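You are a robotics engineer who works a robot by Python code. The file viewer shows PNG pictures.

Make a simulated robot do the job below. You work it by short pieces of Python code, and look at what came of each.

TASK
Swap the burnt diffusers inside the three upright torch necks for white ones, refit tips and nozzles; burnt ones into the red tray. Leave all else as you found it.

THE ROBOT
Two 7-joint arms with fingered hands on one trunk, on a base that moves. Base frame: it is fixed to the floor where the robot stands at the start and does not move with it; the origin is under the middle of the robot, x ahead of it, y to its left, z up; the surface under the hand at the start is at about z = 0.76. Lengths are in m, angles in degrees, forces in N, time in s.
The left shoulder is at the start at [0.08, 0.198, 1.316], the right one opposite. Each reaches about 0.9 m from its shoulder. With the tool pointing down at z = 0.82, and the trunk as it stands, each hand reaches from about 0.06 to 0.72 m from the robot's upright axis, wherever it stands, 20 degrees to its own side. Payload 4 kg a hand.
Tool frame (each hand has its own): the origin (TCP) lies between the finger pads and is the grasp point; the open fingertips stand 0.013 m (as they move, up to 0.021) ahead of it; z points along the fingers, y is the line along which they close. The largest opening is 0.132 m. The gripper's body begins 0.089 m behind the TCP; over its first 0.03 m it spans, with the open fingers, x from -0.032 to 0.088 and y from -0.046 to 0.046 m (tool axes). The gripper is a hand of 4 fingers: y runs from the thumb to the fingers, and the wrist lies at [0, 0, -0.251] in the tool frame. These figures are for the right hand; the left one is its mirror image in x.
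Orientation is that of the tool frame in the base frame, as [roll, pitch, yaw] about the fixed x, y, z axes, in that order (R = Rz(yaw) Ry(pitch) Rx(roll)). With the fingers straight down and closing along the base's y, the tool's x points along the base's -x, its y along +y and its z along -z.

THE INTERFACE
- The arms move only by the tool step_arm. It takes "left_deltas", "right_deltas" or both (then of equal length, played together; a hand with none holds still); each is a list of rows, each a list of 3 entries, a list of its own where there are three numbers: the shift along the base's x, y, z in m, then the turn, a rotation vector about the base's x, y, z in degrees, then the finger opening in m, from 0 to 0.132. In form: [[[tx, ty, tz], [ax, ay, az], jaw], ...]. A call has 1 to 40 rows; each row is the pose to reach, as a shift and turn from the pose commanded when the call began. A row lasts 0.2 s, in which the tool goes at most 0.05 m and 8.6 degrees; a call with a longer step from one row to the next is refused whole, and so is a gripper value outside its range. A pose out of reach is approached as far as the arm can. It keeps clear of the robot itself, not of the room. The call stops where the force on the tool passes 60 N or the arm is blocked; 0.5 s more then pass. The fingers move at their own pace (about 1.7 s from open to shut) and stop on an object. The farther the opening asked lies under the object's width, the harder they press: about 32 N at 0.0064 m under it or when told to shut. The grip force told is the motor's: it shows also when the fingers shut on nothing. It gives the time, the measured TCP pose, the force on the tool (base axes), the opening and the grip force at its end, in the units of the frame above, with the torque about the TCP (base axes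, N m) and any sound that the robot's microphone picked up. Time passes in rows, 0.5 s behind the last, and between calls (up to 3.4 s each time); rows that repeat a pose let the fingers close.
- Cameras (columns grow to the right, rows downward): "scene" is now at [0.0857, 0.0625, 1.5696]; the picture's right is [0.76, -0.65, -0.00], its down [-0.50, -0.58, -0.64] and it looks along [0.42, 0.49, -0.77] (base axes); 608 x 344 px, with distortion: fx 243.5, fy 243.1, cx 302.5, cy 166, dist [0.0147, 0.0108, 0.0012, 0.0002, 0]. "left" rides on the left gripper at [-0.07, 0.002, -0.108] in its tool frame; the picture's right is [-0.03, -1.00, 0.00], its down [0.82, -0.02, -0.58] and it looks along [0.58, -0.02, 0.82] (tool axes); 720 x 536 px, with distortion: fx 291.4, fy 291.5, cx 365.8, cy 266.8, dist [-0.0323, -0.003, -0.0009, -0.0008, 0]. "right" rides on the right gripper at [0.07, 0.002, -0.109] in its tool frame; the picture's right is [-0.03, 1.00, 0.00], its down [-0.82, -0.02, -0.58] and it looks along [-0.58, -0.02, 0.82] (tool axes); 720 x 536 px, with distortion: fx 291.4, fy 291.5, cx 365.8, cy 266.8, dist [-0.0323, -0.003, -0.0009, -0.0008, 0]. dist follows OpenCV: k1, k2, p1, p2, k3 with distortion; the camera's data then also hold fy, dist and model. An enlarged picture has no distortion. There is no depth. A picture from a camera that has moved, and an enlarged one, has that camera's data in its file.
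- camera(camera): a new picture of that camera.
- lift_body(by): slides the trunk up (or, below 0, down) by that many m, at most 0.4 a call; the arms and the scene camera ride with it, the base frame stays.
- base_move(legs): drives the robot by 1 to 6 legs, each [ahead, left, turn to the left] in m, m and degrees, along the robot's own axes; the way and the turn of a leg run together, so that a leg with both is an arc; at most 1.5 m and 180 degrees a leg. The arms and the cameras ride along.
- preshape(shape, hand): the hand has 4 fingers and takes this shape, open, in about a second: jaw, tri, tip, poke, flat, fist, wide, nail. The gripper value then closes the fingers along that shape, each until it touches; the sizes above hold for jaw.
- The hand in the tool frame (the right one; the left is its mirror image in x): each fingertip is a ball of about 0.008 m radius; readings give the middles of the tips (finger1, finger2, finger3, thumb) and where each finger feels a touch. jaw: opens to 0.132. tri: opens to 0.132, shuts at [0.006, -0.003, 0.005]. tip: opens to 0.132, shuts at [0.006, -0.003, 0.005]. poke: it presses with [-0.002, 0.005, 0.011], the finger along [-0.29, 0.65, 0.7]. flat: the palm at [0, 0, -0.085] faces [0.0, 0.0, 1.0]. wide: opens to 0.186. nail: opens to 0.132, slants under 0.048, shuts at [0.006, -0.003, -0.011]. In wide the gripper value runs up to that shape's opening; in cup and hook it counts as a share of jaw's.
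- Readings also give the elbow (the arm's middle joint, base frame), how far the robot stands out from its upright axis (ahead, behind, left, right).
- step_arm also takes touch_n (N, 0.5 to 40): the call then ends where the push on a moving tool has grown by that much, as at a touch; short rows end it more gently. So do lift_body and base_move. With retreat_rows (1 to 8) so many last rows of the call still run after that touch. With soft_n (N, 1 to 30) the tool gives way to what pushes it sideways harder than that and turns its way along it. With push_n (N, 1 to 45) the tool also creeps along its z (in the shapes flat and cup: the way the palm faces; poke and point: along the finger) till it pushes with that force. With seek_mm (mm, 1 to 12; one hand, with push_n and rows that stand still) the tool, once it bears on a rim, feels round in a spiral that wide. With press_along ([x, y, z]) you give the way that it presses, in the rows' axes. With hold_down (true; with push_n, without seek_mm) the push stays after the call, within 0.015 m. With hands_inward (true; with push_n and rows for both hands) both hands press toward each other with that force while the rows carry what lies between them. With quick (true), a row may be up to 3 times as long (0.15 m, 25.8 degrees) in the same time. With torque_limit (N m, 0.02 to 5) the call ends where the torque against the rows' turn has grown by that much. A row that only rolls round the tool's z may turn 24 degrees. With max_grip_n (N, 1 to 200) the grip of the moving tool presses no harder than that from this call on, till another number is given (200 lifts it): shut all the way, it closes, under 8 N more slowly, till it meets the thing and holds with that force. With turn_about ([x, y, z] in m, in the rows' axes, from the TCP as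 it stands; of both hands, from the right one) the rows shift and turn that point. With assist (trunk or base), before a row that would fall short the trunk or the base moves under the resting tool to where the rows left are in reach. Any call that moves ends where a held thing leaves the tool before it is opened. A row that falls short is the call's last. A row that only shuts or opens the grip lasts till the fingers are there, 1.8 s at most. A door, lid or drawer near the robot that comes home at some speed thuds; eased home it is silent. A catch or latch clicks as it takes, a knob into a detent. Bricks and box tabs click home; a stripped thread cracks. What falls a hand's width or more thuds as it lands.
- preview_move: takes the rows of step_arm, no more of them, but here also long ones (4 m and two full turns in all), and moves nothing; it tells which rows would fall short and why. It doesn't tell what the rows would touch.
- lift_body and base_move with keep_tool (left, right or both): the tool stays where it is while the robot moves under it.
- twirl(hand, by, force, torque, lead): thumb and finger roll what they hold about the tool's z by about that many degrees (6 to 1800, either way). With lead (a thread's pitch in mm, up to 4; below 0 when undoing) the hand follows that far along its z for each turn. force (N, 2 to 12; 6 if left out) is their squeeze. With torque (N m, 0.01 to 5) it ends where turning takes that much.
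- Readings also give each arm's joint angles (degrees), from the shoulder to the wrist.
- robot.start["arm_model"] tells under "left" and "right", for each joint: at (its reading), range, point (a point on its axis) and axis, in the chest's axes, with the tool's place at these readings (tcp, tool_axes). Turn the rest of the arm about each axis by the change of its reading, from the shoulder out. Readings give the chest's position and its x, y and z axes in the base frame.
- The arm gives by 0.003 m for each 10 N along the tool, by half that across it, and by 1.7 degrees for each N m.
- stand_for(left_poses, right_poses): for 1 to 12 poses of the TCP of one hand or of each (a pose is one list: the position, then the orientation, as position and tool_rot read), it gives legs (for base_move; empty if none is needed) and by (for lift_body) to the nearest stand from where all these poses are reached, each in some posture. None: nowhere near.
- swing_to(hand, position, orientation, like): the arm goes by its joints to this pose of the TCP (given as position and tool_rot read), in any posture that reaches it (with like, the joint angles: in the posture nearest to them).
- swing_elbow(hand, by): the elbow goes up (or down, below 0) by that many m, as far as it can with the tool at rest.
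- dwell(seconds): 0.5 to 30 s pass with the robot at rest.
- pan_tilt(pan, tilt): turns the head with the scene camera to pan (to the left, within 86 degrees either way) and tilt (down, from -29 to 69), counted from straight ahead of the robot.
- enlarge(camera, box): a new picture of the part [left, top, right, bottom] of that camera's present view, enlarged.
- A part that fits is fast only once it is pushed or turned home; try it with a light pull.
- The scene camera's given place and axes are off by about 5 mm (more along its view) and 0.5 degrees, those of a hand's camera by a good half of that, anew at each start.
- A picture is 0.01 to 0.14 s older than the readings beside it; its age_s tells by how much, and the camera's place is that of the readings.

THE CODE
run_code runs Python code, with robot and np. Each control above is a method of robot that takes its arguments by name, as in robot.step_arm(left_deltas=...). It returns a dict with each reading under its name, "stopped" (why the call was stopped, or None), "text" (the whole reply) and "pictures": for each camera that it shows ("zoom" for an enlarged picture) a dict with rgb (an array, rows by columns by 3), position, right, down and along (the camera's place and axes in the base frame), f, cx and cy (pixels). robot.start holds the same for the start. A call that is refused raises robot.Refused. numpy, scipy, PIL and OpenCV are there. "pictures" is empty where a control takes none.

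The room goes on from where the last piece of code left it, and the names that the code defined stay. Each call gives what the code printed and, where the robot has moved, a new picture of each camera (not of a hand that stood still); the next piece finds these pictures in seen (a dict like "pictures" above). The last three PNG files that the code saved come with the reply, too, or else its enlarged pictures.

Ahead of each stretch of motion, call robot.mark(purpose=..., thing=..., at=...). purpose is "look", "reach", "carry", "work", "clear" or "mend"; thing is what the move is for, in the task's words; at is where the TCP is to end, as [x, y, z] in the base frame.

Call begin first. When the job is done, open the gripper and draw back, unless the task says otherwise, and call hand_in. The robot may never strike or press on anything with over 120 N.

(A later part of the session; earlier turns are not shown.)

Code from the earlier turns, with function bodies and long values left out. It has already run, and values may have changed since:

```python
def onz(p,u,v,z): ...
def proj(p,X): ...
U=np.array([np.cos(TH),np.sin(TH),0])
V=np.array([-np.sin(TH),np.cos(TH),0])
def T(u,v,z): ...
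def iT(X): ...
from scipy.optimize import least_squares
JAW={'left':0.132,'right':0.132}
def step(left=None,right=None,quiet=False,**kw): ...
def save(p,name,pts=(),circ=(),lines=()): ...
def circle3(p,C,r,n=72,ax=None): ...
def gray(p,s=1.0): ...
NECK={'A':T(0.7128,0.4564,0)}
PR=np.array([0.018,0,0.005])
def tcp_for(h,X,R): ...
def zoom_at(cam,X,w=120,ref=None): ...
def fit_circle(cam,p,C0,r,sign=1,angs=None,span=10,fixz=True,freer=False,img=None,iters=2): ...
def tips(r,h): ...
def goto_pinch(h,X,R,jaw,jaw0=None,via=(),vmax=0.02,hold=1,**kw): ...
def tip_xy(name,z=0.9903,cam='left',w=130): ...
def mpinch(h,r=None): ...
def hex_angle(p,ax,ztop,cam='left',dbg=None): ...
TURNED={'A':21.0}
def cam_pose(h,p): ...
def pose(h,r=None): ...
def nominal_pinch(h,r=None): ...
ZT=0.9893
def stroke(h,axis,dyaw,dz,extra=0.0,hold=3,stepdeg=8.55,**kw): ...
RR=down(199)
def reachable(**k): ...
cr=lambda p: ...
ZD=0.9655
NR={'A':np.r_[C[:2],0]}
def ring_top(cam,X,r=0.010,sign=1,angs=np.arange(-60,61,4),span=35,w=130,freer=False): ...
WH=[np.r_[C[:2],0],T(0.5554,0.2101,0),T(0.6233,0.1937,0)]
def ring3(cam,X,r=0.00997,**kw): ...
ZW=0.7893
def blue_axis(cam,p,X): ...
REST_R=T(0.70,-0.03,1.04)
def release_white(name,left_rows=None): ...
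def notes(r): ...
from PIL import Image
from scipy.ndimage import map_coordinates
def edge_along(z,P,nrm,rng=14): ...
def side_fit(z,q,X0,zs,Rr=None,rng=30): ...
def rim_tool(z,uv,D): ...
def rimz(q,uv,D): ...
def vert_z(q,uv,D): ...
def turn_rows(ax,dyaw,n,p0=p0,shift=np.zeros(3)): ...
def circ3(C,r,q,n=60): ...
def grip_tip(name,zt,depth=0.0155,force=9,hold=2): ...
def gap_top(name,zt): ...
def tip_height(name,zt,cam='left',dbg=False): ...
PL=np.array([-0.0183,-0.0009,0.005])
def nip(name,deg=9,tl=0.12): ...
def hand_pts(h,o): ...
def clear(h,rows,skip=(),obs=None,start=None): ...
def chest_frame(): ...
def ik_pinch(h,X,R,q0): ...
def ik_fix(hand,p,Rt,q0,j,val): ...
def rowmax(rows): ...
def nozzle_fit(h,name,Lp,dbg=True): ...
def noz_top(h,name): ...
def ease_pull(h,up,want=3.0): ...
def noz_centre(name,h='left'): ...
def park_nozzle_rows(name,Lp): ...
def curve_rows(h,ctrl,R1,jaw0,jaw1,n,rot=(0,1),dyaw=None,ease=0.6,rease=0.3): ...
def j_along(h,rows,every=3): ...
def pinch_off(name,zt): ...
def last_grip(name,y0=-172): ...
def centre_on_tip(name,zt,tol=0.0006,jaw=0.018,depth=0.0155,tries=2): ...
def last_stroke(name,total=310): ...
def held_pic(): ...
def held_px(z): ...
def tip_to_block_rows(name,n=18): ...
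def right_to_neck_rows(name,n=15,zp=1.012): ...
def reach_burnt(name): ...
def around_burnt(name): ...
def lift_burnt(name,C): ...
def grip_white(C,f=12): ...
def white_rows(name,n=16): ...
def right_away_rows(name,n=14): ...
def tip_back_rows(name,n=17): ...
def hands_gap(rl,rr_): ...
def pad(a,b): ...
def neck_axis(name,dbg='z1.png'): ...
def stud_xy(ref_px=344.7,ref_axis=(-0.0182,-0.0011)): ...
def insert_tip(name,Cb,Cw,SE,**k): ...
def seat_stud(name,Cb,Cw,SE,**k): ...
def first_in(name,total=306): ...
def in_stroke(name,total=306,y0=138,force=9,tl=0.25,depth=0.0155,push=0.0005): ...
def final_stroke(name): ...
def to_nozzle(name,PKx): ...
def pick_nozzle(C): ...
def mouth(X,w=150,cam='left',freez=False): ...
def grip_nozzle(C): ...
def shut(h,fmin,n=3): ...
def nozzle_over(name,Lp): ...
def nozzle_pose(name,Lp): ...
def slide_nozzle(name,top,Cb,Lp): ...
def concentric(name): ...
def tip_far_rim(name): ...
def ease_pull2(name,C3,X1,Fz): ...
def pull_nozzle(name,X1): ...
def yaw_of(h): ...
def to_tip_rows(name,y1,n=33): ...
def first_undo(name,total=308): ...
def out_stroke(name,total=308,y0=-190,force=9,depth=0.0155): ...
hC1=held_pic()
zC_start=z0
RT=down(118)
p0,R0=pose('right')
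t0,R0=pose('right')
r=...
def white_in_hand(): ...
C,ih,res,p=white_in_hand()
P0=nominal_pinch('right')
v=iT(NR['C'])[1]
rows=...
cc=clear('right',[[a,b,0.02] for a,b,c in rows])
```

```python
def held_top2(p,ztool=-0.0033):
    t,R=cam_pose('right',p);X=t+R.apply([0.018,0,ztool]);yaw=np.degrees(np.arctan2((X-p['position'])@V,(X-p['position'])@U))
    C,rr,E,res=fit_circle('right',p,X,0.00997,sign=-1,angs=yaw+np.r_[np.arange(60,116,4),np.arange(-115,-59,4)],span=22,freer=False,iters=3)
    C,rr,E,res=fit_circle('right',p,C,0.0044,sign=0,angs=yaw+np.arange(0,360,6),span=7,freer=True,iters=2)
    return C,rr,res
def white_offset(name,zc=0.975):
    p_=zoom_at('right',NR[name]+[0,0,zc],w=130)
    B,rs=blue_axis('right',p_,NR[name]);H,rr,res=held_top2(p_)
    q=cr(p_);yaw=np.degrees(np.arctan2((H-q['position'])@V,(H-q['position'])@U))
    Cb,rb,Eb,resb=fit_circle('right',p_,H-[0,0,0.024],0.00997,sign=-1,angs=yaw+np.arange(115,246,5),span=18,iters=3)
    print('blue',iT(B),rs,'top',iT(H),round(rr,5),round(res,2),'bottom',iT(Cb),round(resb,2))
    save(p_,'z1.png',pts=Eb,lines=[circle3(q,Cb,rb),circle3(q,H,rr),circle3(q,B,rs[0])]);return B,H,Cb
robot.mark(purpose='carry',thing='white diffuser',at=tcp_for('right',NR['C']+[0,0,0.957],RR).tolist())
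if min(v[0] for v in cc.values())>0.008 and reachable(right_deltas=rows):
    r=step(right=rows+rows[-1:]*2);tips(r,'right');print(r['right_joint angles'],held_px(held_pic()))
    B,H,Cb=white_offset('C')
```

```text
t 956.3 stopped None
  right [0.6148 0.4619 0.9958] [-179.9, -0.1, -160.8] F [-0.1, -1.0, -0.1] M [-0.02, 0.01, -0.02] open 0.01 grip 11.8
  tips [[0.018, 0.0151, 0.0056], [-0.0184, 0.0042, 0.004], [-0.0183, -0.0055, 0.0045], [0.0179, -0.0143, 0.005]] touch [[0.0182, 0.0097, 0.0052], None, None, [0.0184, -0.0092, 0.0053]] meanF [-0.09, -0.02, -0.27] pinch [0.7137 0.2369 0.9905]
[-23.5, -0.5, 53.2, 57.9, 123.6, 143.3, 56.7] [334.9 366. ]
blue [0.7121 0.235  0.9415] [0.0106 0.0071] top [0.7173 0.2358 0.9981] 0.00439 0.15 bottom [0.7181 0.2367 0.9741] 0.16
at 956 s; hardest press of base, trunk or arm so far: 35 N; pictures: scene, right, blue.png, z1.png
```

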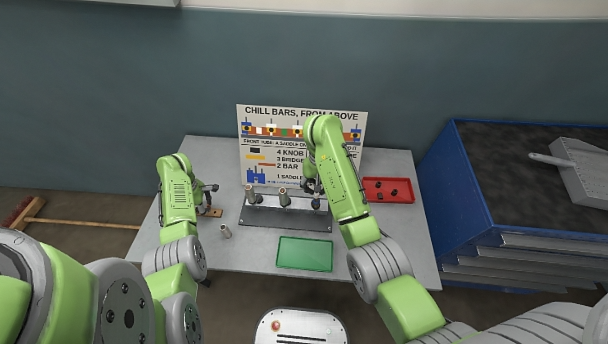

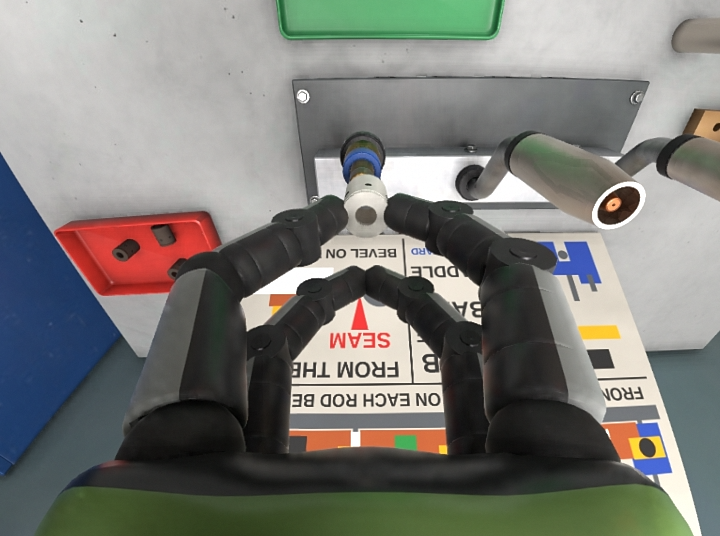

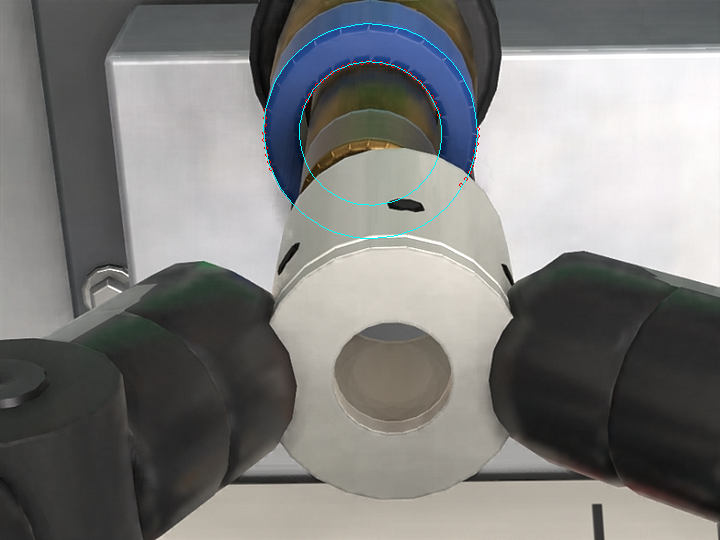

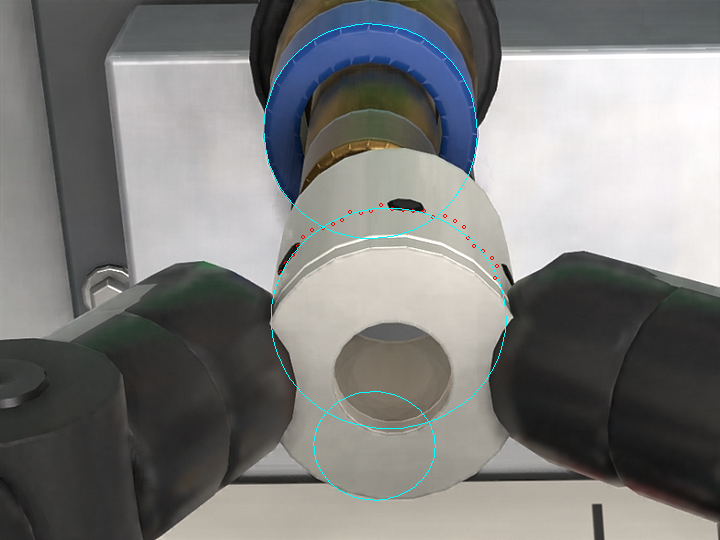

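```python
p_=zoom_at('right',NR['C']+[0,0,0.975],w=130);q=cr(p_);t0,R0=pose('right')
g=gray(p_,1.0)
def edge_pts(P,N,span=7,sign=0):
    ts=np.arange(-span,span,0.25);E=[]
    for pp,nn in zip(P,N):
        pr=map_coordinates(g,[pp[1]+ts*nn[1],pp[0]+ts*nn[0]],order=1);d=np.gradient(pr);d=np.abs(d) if sign==0 else sign*d;E.append(pp+ts[np.argmax(d)]*nn)
    return np.array(E)
def wmodel(x):
    ax=np.array([x[3],x[4],-1.0]);ax/=np.linalg.norm(ax);e1=U-ax*(U@ax);e1/=np.linalg.norm(e1);e2=np.cross(e1,ax)
    def ring(s,rr,angs):
        a=np.radians(angs);C=x[:3]+s*ax;P=proj(q,C+rr*(np.outer(np.cos(a),e1)+np.outer(np.sin(a),e2)));N=P-proj(q,C)[0];return P,N/np.linalg.norm(N,axis=1)[:,None]
    return [ring(0,0.0044,np.r_[np.arange(100,261,8),np.arange(-50,51,10)]),ring(0,0.00997,np.arange(-55,56,6)),ring(0.024,0.00997,np.arange(125,236,6))],x[:3]+0.024*ax
X0=onz(q,394,377,t0[2]-0.003);x=np.r_[X0,0.0,0.0]
for span,sg in ((14,(1,-1,-1)),(6,(1,-1,-1)),(4,(1,-1,-1))):
    M,_=wmodel(x);Es=[edge_pts(P,N,span,s_) for (P,N),s_ in zip(M,sg)]
    f=lambda x:np.concatenate([((E-P)*N).sum(1) for E,(P,N) in zip(Es,wmodel(x)[0])])
    s=least_squares(f,x,loss='cauchy',f_scale=0.8,x_scale=[1e-3]*3+[0.02]*2);x=s.x
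M,Bt=wmodel(x);print('top',iT(x[:3]),'in hand',R0.inv().apply(x[:3]-t0),'bottom',iT(Bt),'res',np.median(np.abs(s.fun)),'blue',iT(B))
save(p_,'z1.png',pts=np.concatenate(Es),lines=[P for P,N in M[1:]])
```

```text
top [0.7146 0.2371 0.9922] in hand [0.0179 0.0003 0.0026] bottom [0.7151 0.2372 0.9682] res 0.2601600247755209 blue [0.7121 0.235  0.9415]
at 956 s; hardest press of base, trunk or arm so far: 35 N; pictures: z1.png
```

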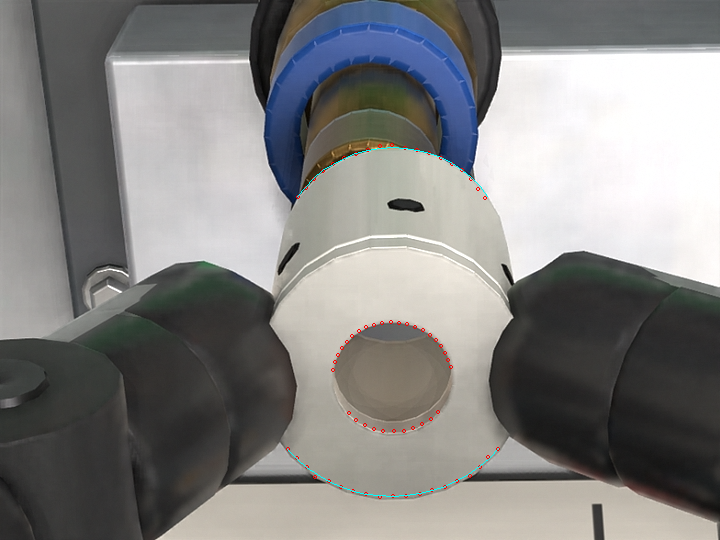

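```python
d=B+T(0.0003,0,0)-(Bt*0.7+x[:3]*0.3);d[2]=0;print(iT(d)*1000)
z0=pose('right')[0][2];drop=x[2]-ZD
zs=np.r_[0.0003,0.001,0.0025,0.0045,0.0065,np.arange(0.009,drop+0.008,0.0025)]
rows=[[(d*min(1,(i+1)*0.6)-[0,0,z]).tolist(),[0,0,0],0.0] for i,z in enumerate(zs)]
r=step(right=rows,touch_n=3.5);tips(r,'right');print('went down',z0-pose('right')[0][2],'of',drop,notes(r),held_px(held_pic()))
p=zoom_at('right',NR['C']+[0,0,0.958],w=130);save(p,'z1.png')
```

```text
[-2.5078 -2.1386  0.    ]
t 959.9 stopped stopped in row 15 (right hand): the force on the tool changed by as much as was asked; the commanded pose now lies on the row's line, as far along as the tool got
  right [0.6126 0.4594 0.9667] [-179.7, -0.1, -160.8] F [1.7, 1.5, 1.3] M [0.0, 0.05, -0.01] open 0.0099 grip 12.1
  tips [[0.018, 0.0151, 0.0056], [-0.0184, 0.0042, 0.004], [-0.0183, -0.0055, 0.0045], [0.0179, -0.0143, 0.005]] touch [[0.018, 0.0103, 0.0053], None, None, [0.0181, -0.009, 0.0047]] meanF None pinch [0.7108 0.2352 0.9614]
went down 0.027614907840954883 of 0.026741973725761592 ["stopped in row 15 (right hand): the force on the tool changed by as much as was asked; the commanded pose now lies on the row's line, as far along as the tool got"] [340.2 368. ]
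at 960 s; hardest press of base, trunk or arm so far: 35 N; pictures: scene, right, z1.png
```

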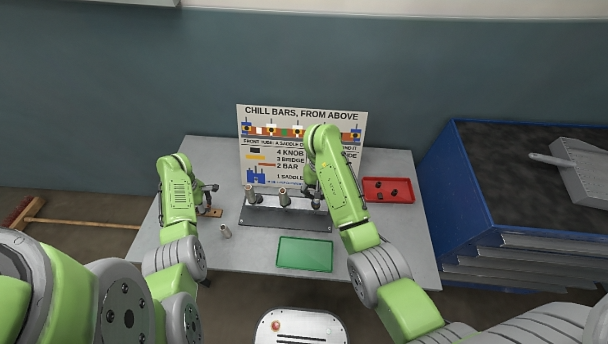

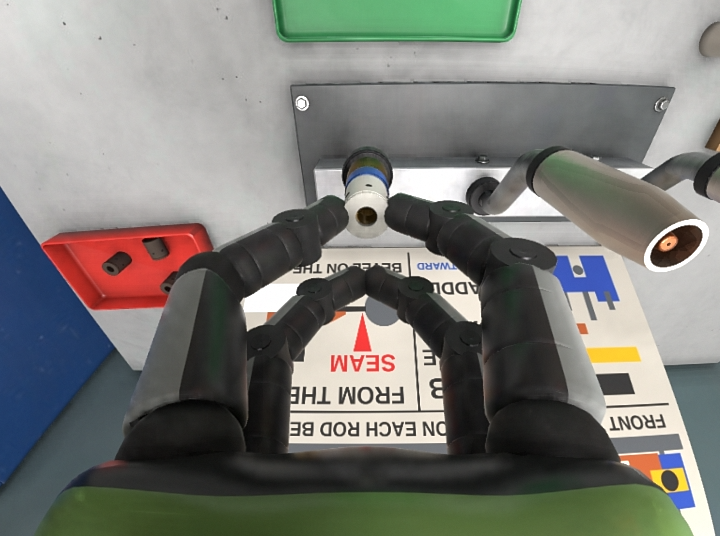

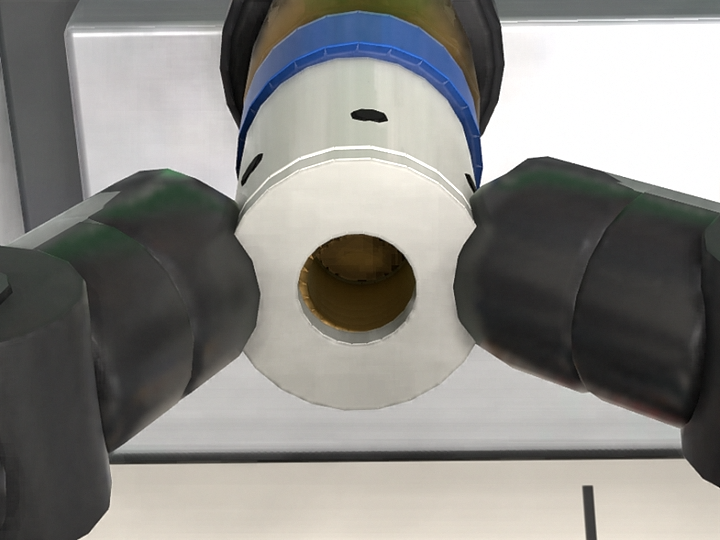

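```python
pp=release_white('C')
P1=nominal_pinch('right');E=REST_R+RR.apply(PR)
rr_=curve_rows('right',[P1+[0,0,0.05],P1+[0,0,0.08],P1+T(0,-0.08,0.08),E],RR,0.034,0.04,11,ease=0.8)
P0=nominal_pinch('left');N=NECK['C']
rl=curve_rows('left',[P0+[0,0,0.12],T(0.712,0.63,1.06),NECK['A']+[0,0,1.06],NECK['B']+[0,0,1.06],N+[0,0,1.055],N+[0,0,0.990]],RT,0,0,19,ease=0.85)
rl,rr_=pad(rl,rr_)
p0,R0=pose('left');St=np.array([p0+rw[0]+R0.apply(PL)-[0,0,0.0145] for rw in rl])
sa=min(min(max(np.linalg.norm(b[:2]-NECK[n][:2])-0.021,b[2]-0.994) for b in St) for n in 'AB')
c1,c2=clear('left',rl),clear('right',rr_[1:]);print(sa,hands_gap(rl,rr_),rowmax(rl),c1,rowmax(rr_),c2)
robot.mark(purpose='carry',thing='tip of the right torch neck',at=tcp_for('left',N+[0,0,0.978],RT).tolist())
if sa>0.012 and hands_gap(rl,rr_)>0.24 and min(v[0] for v in list(c1.values())+list(c2.values()))>0.003 and reachable(left_deltas=rl,right_deltas=rr_):
    r=step(left=rl+rl[-1:]*2,right=rr_);tips(r,'left');print(r['left_joint angles'])
    REF=dict(ref_px=340.9,ref_axis=(-0.0182,-0.0009))
    Cb,Cw=neck_axis('C');SE,px=stud_xy(**REF);print('stud',iT(SE),px)
```

```text
t 962.6 stopped None
  right [0.613  0.4577 0.9687] [-179.7, -0.1, -160.8] F [0.3, 0.9, 0.0] M [-0.02, -0.01, -0.01] open 0.036 grip 0.0
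white top [0.7136 0.2339 0.9656] 0.02488080275784947
0.034381650250200346 0.2844420206099203 (np.float64(0.0426), np.float64(0.0)) {'A': (0.0392, 9), 'B': (0.0357, 14), 'C': (0.0167, 18), 'nozzle': (0.0642, 0), 'placard': (0.0811, 5)} (np.float64(0.0397), np.float64(0.02)) {'A': (0.157, 0), 'B': (0.0547, 0), 'C': (0.0237, 0), 'nozzle': (0.3214, 0), 'placard': (0.0872, 0)}
t 968.0 stopped None
  left [0.5888 0.4692 0.9952] [180.0, -0.2, 117.9] F [2.4, -0.3, -0.6] M [-0.01, 0.18, 0.04] open 0.0121 grip 8.8
  right [0.6688 0.2002 1.0404] [-179.9, -0.3, -161.0] F [0.9, -1.6, 0.3] M [-0.01, 0.05, -0.01] open 0.0404 grip 0.0
  tips [[-0.0179, 0.0122, 0.0051], [0.0178, 0.0057, 0.0017], [0.0186, -0.0058, 0.0025], [-0.019, -0.0128, 0.0037]] touch [[-0.0194, 0.0059, 0.0056], None, None, [-0.0188, -0.0077, 0.0042]] meanF [0.28, -0.04, -0.28] pinch [0.712  0.2337 0.9907]
[-26.8, -3.9, 54.9, 60.3, 122.1, 144.9, 158.2]
  blue [0.7099 0.2355 0.9315] 0.03 hole [0.7098 0.2354 0.9655] 0.01
stud [0.7106 0.235  0.9753] [333.2 365.9]
at 968 s; hardest press of base, trunk or arm so far: 35 N; pictures: scene, right, left, ring.png, z1.png
```

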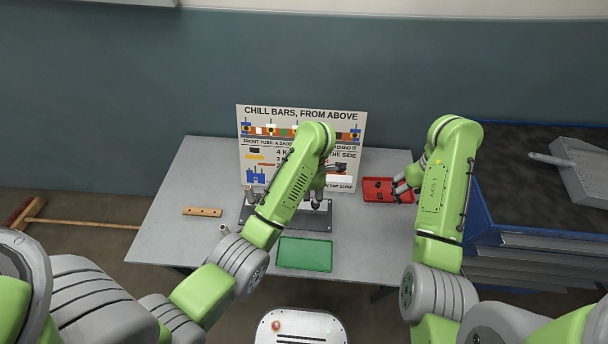

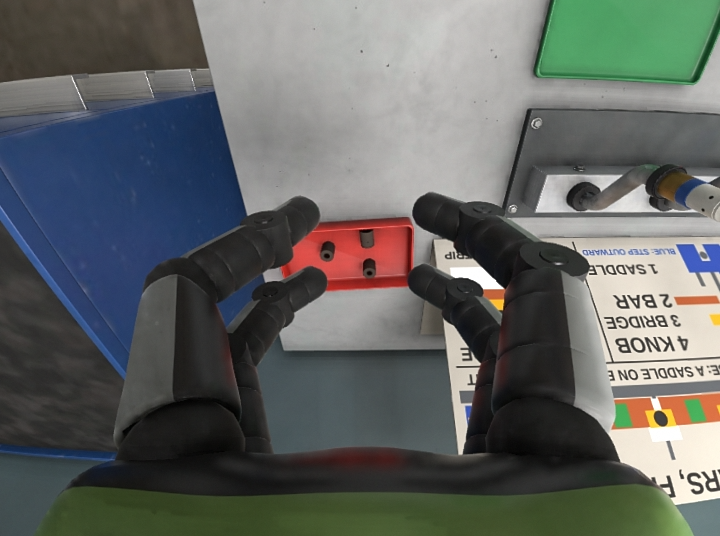

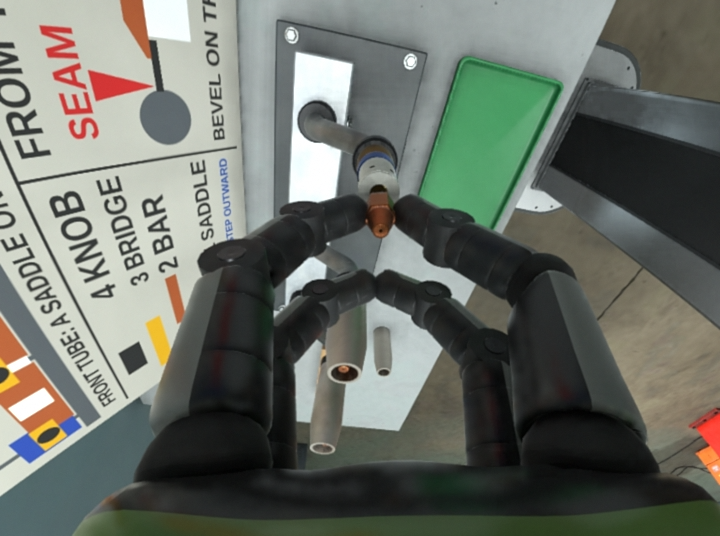

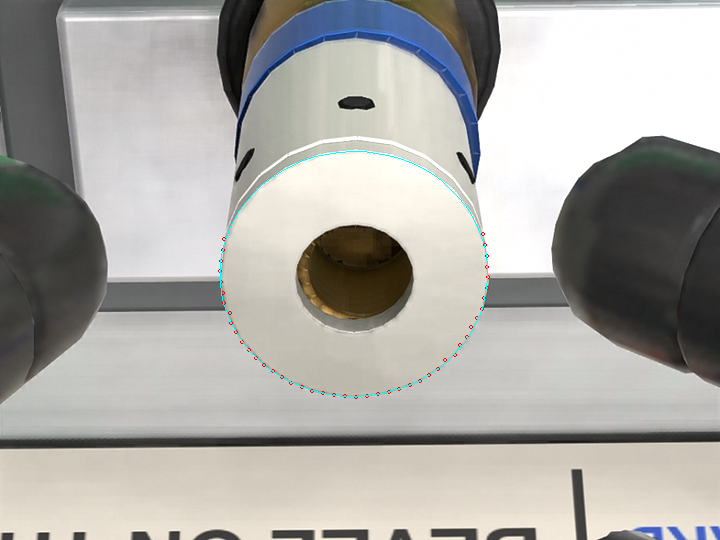

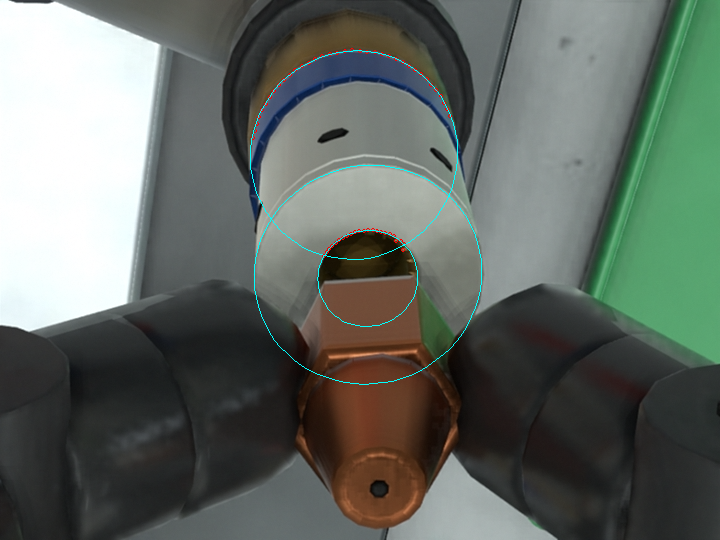

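```python
Cb,Cw,SE=insert_tip('C',Cb,Cw,SE,**REF)
if np.linalg.norm(((Cb+Cw)/2-SE)[:2])<0.0015:
    r=seat_stud('C',Cb,Cw,SE,**REF);print('pinch z',nominal_pinch('left')[2],'at thread start',zC_start)
    h4_=held_pic();S=Image.new('RGB',(1440,540));S.paste(Image.fromarray(hC1['rgb']),(0,0));S.paste(Image.fromarray(h4_['rgb']),(720,0));S.save('z2.png')
```

```text
shift [-0.7128  0.4103 -6.7722]
  blue [0.7093 0.2353 0.9315] 0.02 hole [0.709  0.2355 0.9655] 0.01
  stud [0.7088 0.235  0.9693] [333.  365.7]
t 971.2 stopped stopped in row 7 (left hand): the force on the tool changed by as much as was asked; the commanded pose now lies on the row's line, as far along as the tool got
  left [0.587  0.471  0.9844] [179.9, -0.1, 118.0] F [1.5, -0.5, -1.5] M [-0.03, -0.03, 0.0] open 0.012 grip 8.5
  tips [[-0.0179, 0.0122, 0.0051], [0.0178, 0.0057, 0.0017], [0.0186, -0.0058, 0.0025], [-0.019, -0.0128, 0.0037]] touch [[-0.0189, 0.0051, 0.0049], None, None, [-0.0191, -0.0063, 0.0039]] meanF None pinch [0.711 0.236 0.98 ]
  stud [0.7093 0.2373 0.9631] [337.7 361.4] height 0.9940932387610644 ["stopped in row 7 (left hand): the force on the tool changed by as much as was asked; the commanded pose now lies on the row's line, as far along as the tool got"]
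pinch z 0.9776246820369077 at thread start 0.9785812562375202
at 971 s; hardest press of base, trunk or arm so far: 35 N; pictures: scene, left, z1.png, z2.png
```

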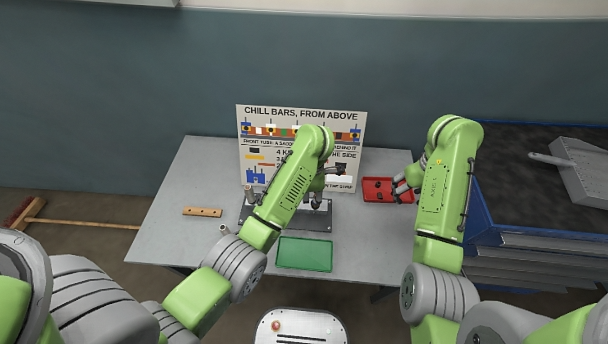

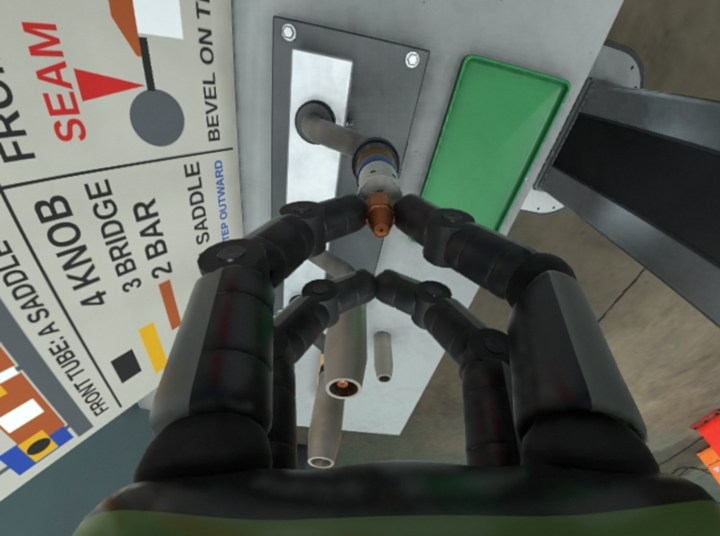

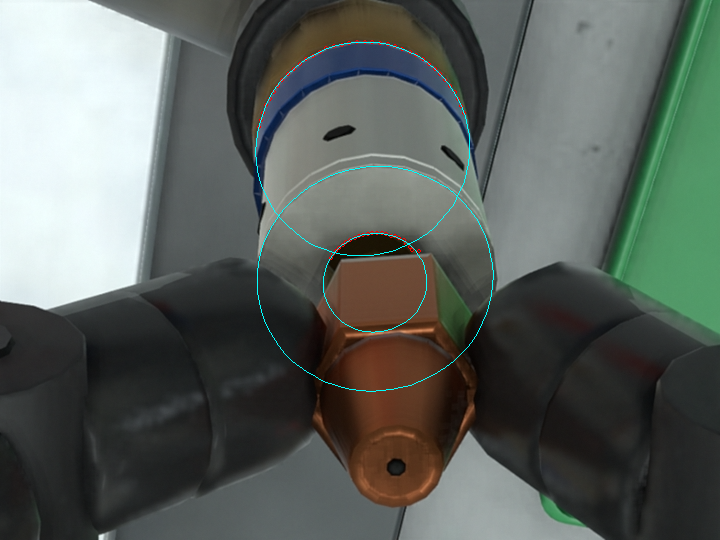

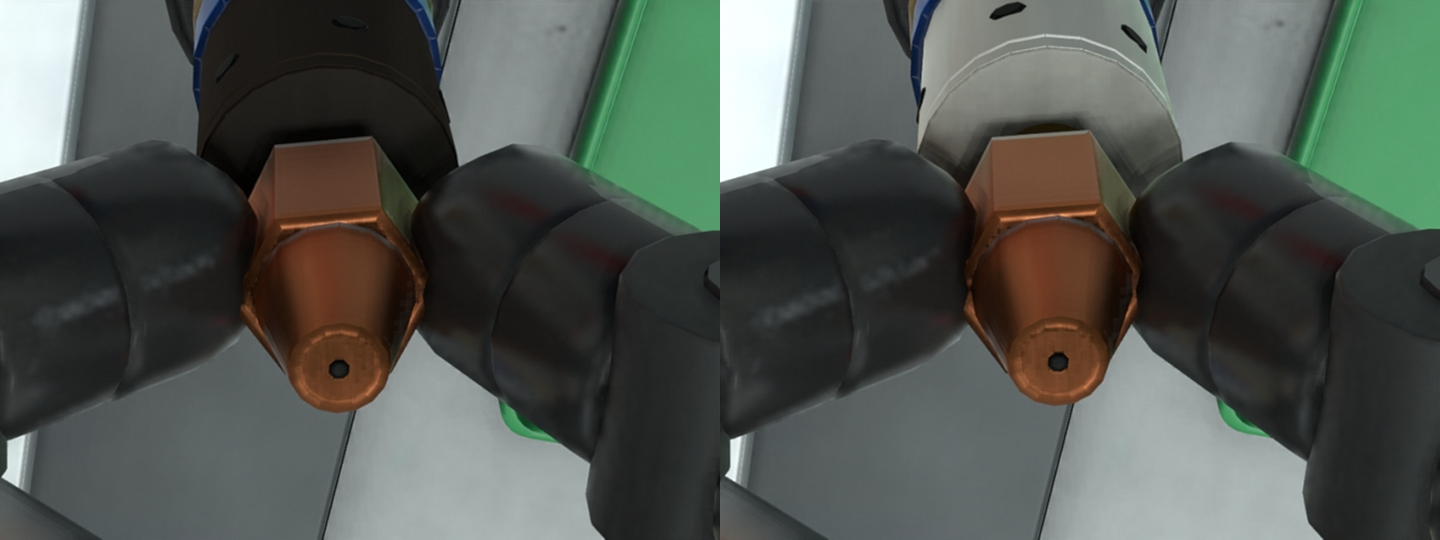

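```python
REF=dict(ref_px=340.9,ref_axis=(-0.0187,-0.0009))
r=first_in('C')
if r['stopped'] is None: r=in_stroke('C',y0=118)
```

```text
blue [0.7092 0.2363 0.9315] 0.04 hole [0.7102 0.2374 0.9655] 0.15
t 979.5 stopped None
  left [0.5776 0.4579 0.9827] [179.9, -0.1, 172.0] F [1.3, -0.9, 1.4] M [0.02, -0.07, -0.01] open 0.0124 grip 8.4
  tips [[-0.0188, 0.012, 0.004], [0.0178, 0.0057, 0.0017], [0.0186, -0.0058, 0.0025], [-0.019, -0.0128, 0.0037]] touch [[-0.019, 0.0063, 0.0034], None, None, [-0.0186, -0.008, 0.0042]] meanF [1.85, -0.35, 1.89] pinch [0.7119 0.236  0.9788]
  Mpinch [ 0.0282 -0.0267 -0.01  ] [-28.5, -16.5, 88.5, 24.9, 139.2, 119.6, -128.8]
slip (mod 60) 3.0 height 0.9927 []
t 988.2 stopped None
  left [0.5886 0.4708 0.9851] [-179.9, -0.2, 117.8] F [-0.4, 0.6, -0.2] M [-0.01, 0.01, 0.02] open 0.0233 grip 0.0
  shift [-1.4233  0.6473 -2.4127]
t 989.7 stopped None
  left [0.5869 0.4706 0.9812] [-179.9, -0.2, 117.6] F [-0.5, -1.0, 0.5] M [-0.01, 0.02, -0.02] open 0.0138 grip 8.8
  tips [[-0.018, 0.0124, 0.0042], [0.0177, 0.006, 0.0015], [0.0177, -0.0067, 0.0012], [-0.0184, -0.0129, 0.0039]] touch [[-0.0194, 0.0062, 0.0041], None, None, [-0.0184, -0.0076, 0.0043]] meanF [-0.77, -0.61, -0.13] pinch [0.7106 0.2359 0.9771]
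  tip [0.7102 0.2379 0.9933] pinch [0.71   0.2385 0.9764]
t 998.0 stopped None
  left [0.5771 0.4575 0.9808] [179.8, 0.0, 172.0] F [0.3, -1.3, 2.1] M [-0.02, 0.01, 0.02] open 0.011 grip 8.8
  tips [[-0.018, 0.0124, 0.0042], [0.018, 0.0059, 0.0022], [0.0181, -0.0059, 0.0022], [-0.0185, -0.0133, 0.0048]] touch [[-0.0186, 0.006, 0.004], None, None, [-0.0183, -0.0072, 0.0041]] meanF [1.37, -0.96, 2.32] pinch [0.7107 0.236  0.9763]
  Mpinch [-0.0073  0.0586  0.0326] [-28.6, -15.2, 80.3, 35.0, 136.3, 124.4, -131.6]
turned 306 left 843 slip (mod 60) 10.0 height 0.9937 0.993 []
at 998 s; hardest press of base, trunk or arm so far: 35 N; pictures: scene, left, z1.png, z2.png
```

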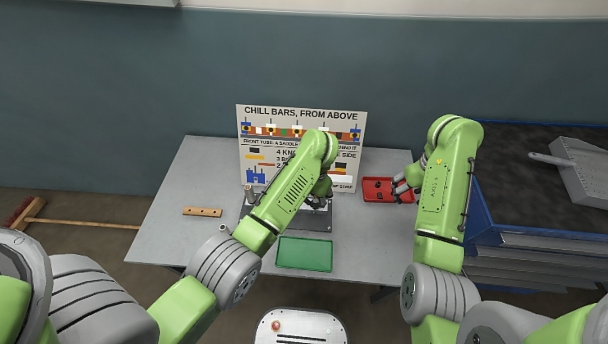

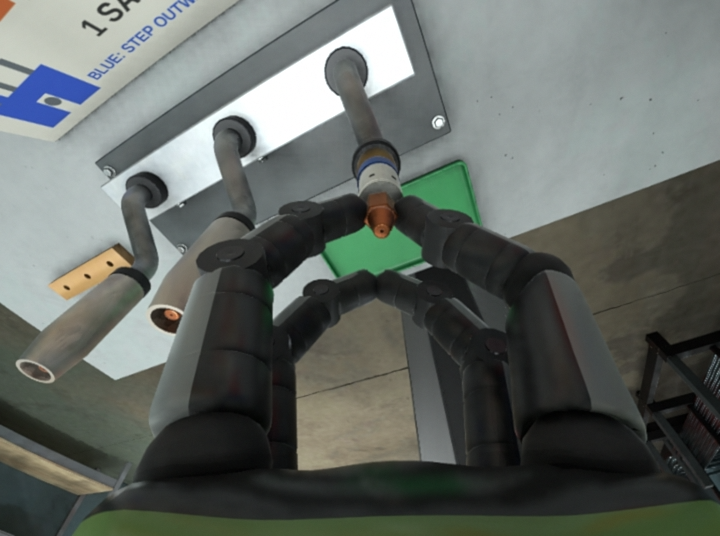

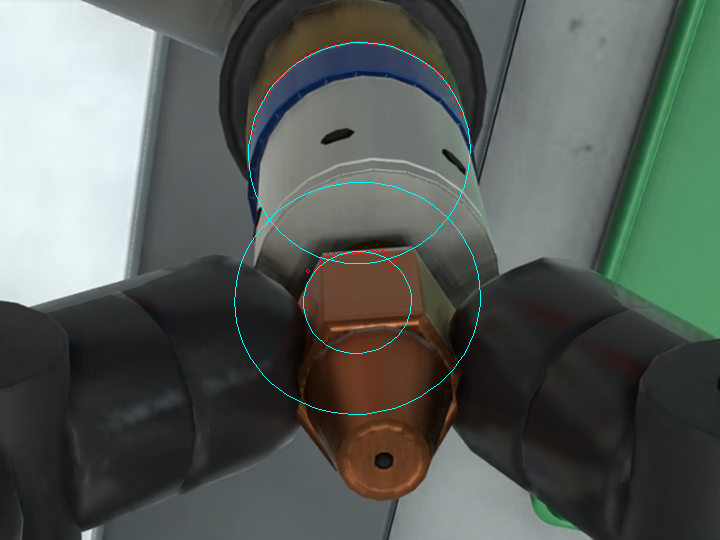

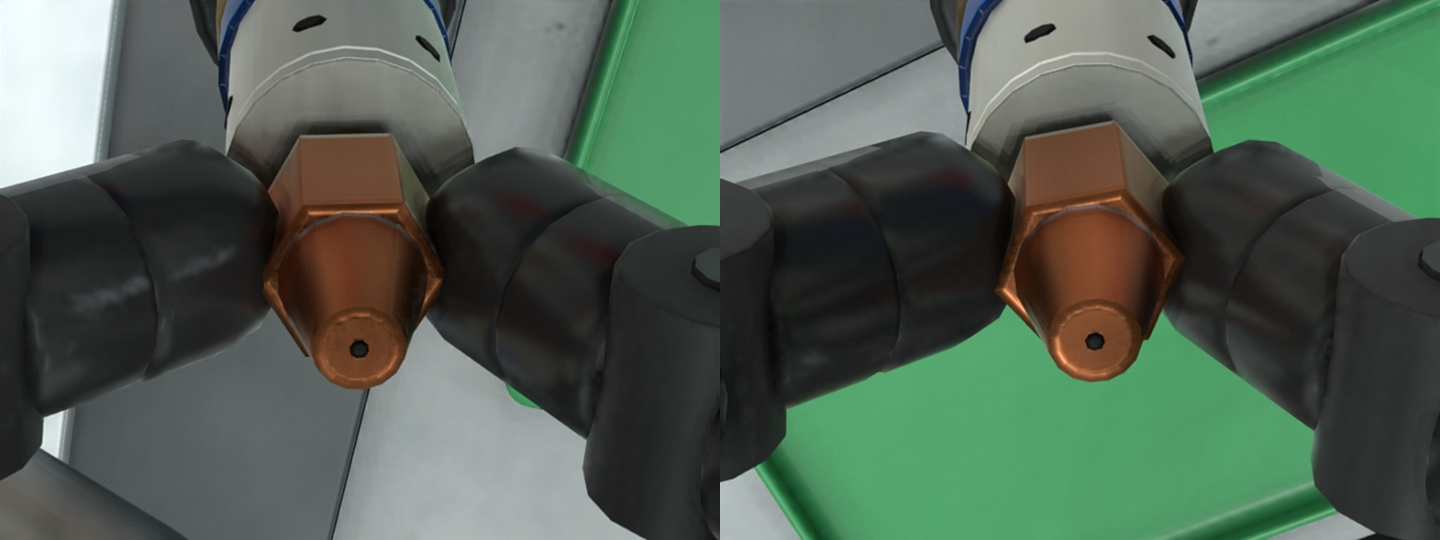

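```python
r=in_stroke('C',y0=118,force=11,push=0.0004)
```

```text
t 1007.0 stopped None
  left [0.5872 0.4719 0.9807] [-179.8, -0.3, 117.8] F [-0.6, 0.9, -0.7] M [0.03, -0.03, -0.04] open 0.0246 grip 0.1
  shift [-0.4986 -1.9952  2.8454]
t 1009.2 stopped None
  left [0.5888 0.4707 0.9832] [-180.0, -0.4, 117.8] F [1.1, 0.4, 0.4] M [0.02, 0.0, 0.03] open 0.009 grip 11.1
  tips [[-0.0186, 0.011, 0.0037], [0.0181, 0.0062, 0.0039], [0.0167, -0.0051, 0.0053], [-0.0181, -0.0136, 0.0045]] touch [[-0.0184, 0.0065, 0.0031], None, None, [-0.0174, -0.0081, 0.0035]] meanF [0.94, 0.44, 0.07] pinch [0.7115 0.2351 0.979 ]
  tip [0.7097 0.2374 0.9922] pinch [0.7106 0.2364 0.9786]
t 1017.1 stopped None
  left [0.5783 0.4582 0.9821] [179.8, -0.2, 172.0] F [2.4, 2.2, 1.5] M [0.01, -0.02, 0.03] open 0.0091 grip 11.0
  tips [[-0.0179, 0.011, 0.0051], [0.0181, 0.0062, 0.0039], [0.0167, -0.0051, 0.0053], [-0.0181, -0.0136, 0.0045]] touch [[-0.0181, 0.0058, 0.0052], None, None, [-0.0187, -0.0079, 0.0038]] meanF [1.79, 1.3, 0.46] pinch [0.7114 0.2357 0.9772]
  Mpinch [ 0.005  -0.0027  0.0005] [-28.6, -14.0, 77.3, 38.2, 134.5, 127.1, -133.3]
turned 306 left 538 slip (mod 60) 2.8 height 0.9931 0.9914 []
at 1017 s; hardest press of base, trunk or arm so far: 35 N; pictures: scene, z2.png
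```

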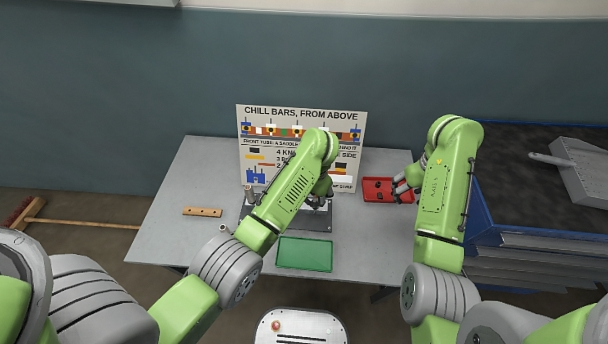

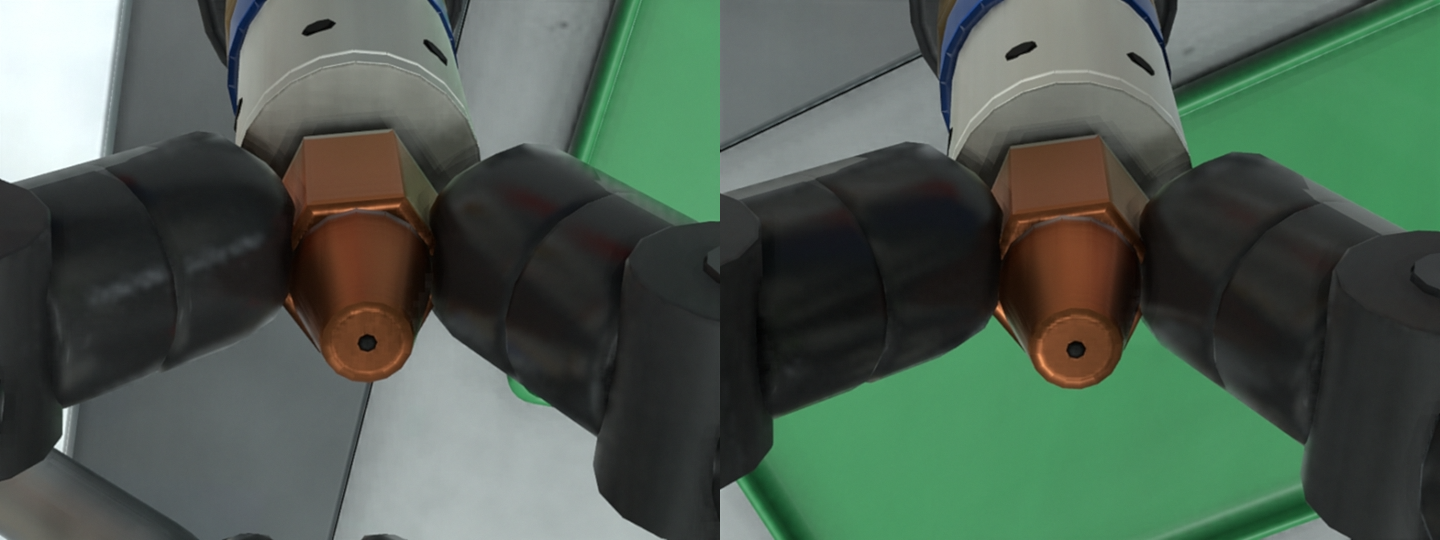

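```python
r=in_stroke('C',y0=118,force=14,tl=0.16,push=0.0003,depth=0.015)
def final_stroke(name,y0):
    fast=int(TURNED[name]+12)
    r=in_stroke(name,y0=y0,total=fast,force=200,tl=0.16,push=0.0,depth=0.0148)
    for k in range(4):
        M=mpinch('left')[2];print('  torque',round(M,3))
        if M>0.17 or yaw_of('left')<-200: break
        deg=float(np.clip((0.21-M)/0.0036,10,38))
        X0,p0_,uv0=tip_xy(name,z=ZT);h0=hex_angle(p0_,X0,ZT)
        r=stroke('left',X0,-deg,0.0,hold=2,stepdeg=3.5,torque_limit=max(0.08,0.23-M));X1,p,uv=tip_xy(name,z=ZT);print('  hex',h0,hex_angle(p,X1,ZT),'yaw',yaw_of('left'),notes(r))
    X1,p,uv=tip_xy(name,z=ZT);save(p,'z1.png');print('height',tip_height(name,ZT));return r
if r['stopped'] is None: r=final_stroke('C',118)
```

```text
t 1025.9 stopped None
  left [0.5894 0.4692 0.9823] [179.8, -0.1, 117.6] F [0.0, 0.7, 0.1] M [0.02, 0.03, 0.0] open 0.0238 grip 0.1
  shift [-0.7937  2.1538 -0.2651]
t 1027.5 stopped None
  left [0.587  0.4718 0.9813] [179.8, -0.2, 117.3] F [-1.5, -1.4, 1.2] M [-0.01, 0.02, -0.07] open 0.013 grip 14.4
  tips [[-0.0181, 0.0112, 0.0029], [0.0179, 0.0047, 0.0009], [0.0177, -0.0064, 0.0015], [-0.0205, -0.0124, 0.0047]] touch [[-0.019, 0.0063, 0.0035], None, None, [-0.0188, -0.0076, 0.004]] meanF [-1.28, -0.7, 0.23] pinch [0.7108 0.2358 0.9774]
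  tip [0.7106 0.236  0.9912] pinch [0.7107 0.2367 0.9756]
t 1035.5 stopped None
  left [0.5779 0.4582 0.981 ] [179.9, -0.1, 171.4] F [0.4, -0.5, -0.3] M [0.01, 0.03, 0.03] open 0.0123 grip 13.9
  tips [[-0.0181, 0.0112, 0.0029], [0.0179, 0.0047, 0.0009], [0.0177, -0.0064, 0.0015], [-0.0187, -0.0123, 0.006]] touch [[-0.0186, 0.006, 0.0027], None, None, [-0.0193, -0.0082, 0.0057]] meanF [0.36, -0.7, 0.03] pinch [0.7116 0.2361 0.9765]
  Mpinch [0.0136 0.0324 0.0413] [-28.5, -13.3, 73.2, 43.1, 133.3, 129.3, -135.4]
turned 306 left 232 slip (mod 60) 2.1 height 0.9918 0.9895 []
t 1044.3 stopped None
  left [0.5908 0.4707 0.9826] [-180.0, -0.1, 118.3] F [-0.5, 0.3, -0.6] M [0.0, -0.01, -0.01] open 0.0248 grip 0.1
  shift [-3.0067  0.6741 -1.0659]
t 1046.0 stopped None
  left [0.5867 0.4709 0.9795] [-179.9, -0.1, 117.9] F [-0.4, 0.0, 0.1] M [-0.02, -0.02, -0.01] open 0.0155 grip 31.9
  tips [[-0.0181, 0.011, 0.0031], [0.0184, 0.0043, 0.0003], [0.0181, -0.0049, 0.0002], [-0.019, -0.0128, 0.0031]] touch [[-0.0191, 0.0074, 0.003], None, None, [-0.0191, -0.0069, 0.0034]] meanF [0.5, 0.49, 0.04] pinch [0.71   0.2358 0.9764]
  tip [0.709  0.2372 0.9901] pinch [0.7086 0.2372 0.975 ]
t 1052.9 stopped None
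  left [0.5851 0.4402 0.9799] [179.8, -0.2, -124.8] F [1.2, 0.3, 0.2] M [-0.01, 0.01, 0.06] open 0.0153 grip 32.2
  tips [[-0.0181, 0.011, 0.0031], [0.0184, 0.0043, 0.0003], [0.0181, -0.0049, 0.0002], [-0.019, -0.0128, 0.0031]] touch [[-0.0186, 0.0062, 0.0025], None, None, [-0.0181, -0.0077, 0.003]] meanF [2.37, 0.47, 0.19] pinch [0.712  0.236  0.9767]
  Mpinch [-0.0151  0.0241  0.0891] [-30.6, -5.3, 57.7, 55.2, 127.8, 137.6, -75.0]
turned 243 left -11 slip (mod 60) 10.9 height 0.9908 0.9894 []
  torque 0.089
t 1056.4 stopped None
  left [0.5802 0.448  0.9794] [179.8, -0.2, -158.1] F [3.9, -0.8, -0.2] M [-0.05, 0.0, 0.12] open 0.0153 grip 32.1
  tips [[-0.0181, 0.011, 0.0031], [0.0184, 0.0043, 0.0003], [0.0181, -0.0049, 0.0002], [-0.019, -0.0128, 0.0031]] touch [[-0.0184, 0.006, 0.003], None, None, [-0.0186, -0.0067, 0.0032]] meanF [3.33, 0.03, -0.28] pinch [0.713  0.2347 0.9762]
  Mpinch [-0.0485  0.012   0.1395] [-29.6, -9.3, 64.2, 51.2, 129.7, 134.8, -107.5]
  hex 34.5 18.0 yaw -158.13247720078508 []
  torque 0.139
t 1059.5 stopped None
  left [0.5821 0.4561 0.9798] [179.7, 0.1, -177.8] F [10.7, 1.2, -0.7] M [0.0, 0.01, 0.13] open 0.0147 grip 32.3
  tips [[-0.0188, 0.0088, 0.0031], [0.0184, 0.0043, 0.0003], [0.0181, -0.0049, 0.0002], [-0.0187, -0.0115, 0.0027]] touch [[-0.0169, 0.0048, 0.0032], None, None, [-0.0172, -0.0068, 0.0028]] meanF [11.32, 1.08, -0.02] pinch [0.7164 0.235  0.9769]
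  Mpinch [-0.0054  0.0659  0.1083] [-29.1, -10.9, 67.4, 48.7, 130.8, 132.6, -126.3]
  hex 17.5 17.5 yaw -177.74024112771932 []
  torque 0.108
t 1062.0 stopped None
  left [0.5869 0.4607 0.979 ] [179.7, -0.1, 154.1] F [17.8, -4.2, 0.4] M [0.05, 0.0, 0.15] open 0.013 grip 31.7
  tips [[-0.0184, 0.0081, 0.0017], [0.0184, 0.0043, 0.0003], [0.0181, -0.0049, 0.0002], [-0.0208, -0.0088, 0.0023]] touch [[-0.015, 0.004, 0.0032], None, None, [-0.0176, -0.0055, 0.0022]] meanF [18.42, -3.65, -0.18] pinch [0.7186 0.2305 0.977 ]
  Mpinch [0.0668 0.0899 0.047 ] [-28.1, -11.7, 71.4, 43.9, 132.7, 129.7, -153.5]
  hex 17.5 17.5 yaw -206.06334250186092 []
  torque 0.047
height 0.9892574267719823
at 1062 s; hardest press of base, trunk or arm so far: 35 N; pictures: scene, left, z2.png, z1.png
```

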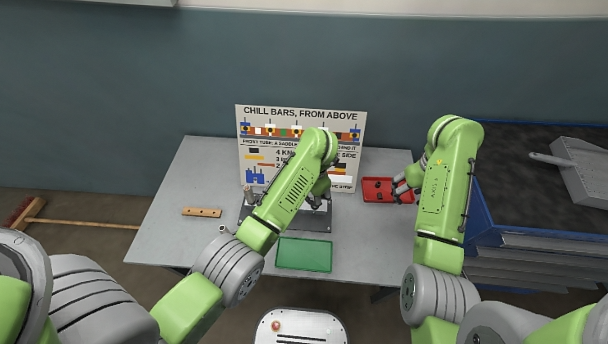

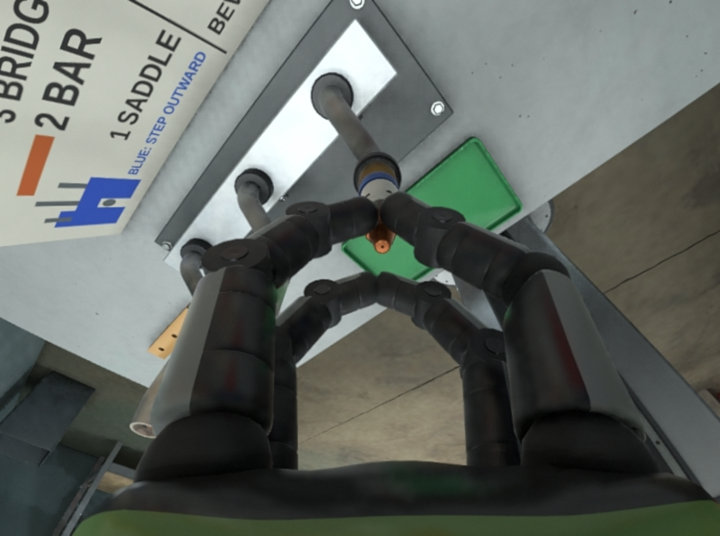

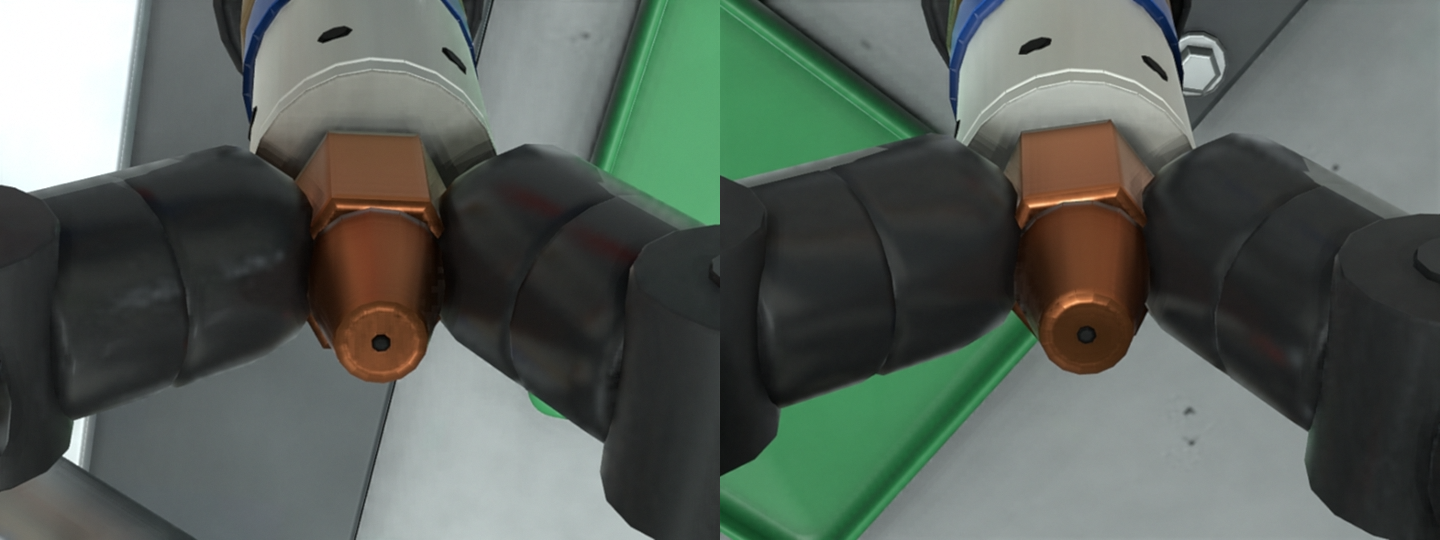

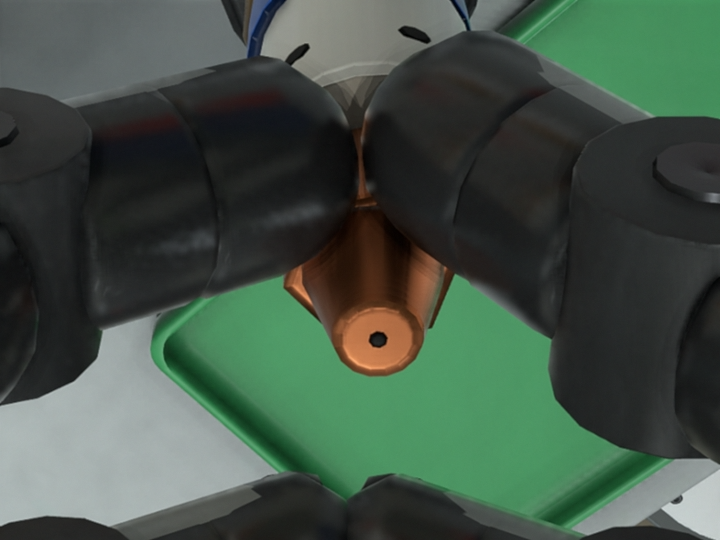

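```python
p=robot.camera(camera='left')['pictures']['left'];Image.fromarray(p['rgb']).save('l.png')
print(yaw_of('left'),iT(nominal_pinch('left')),JAW)
```

```text
-206.06334250186092 [0.7139 0.2315 0.9735] {'left': 0.0, 'right': 0.04}
at 1062 s; hardest press of base, trunk or arm so far: 35 N; pictures: l.png
```

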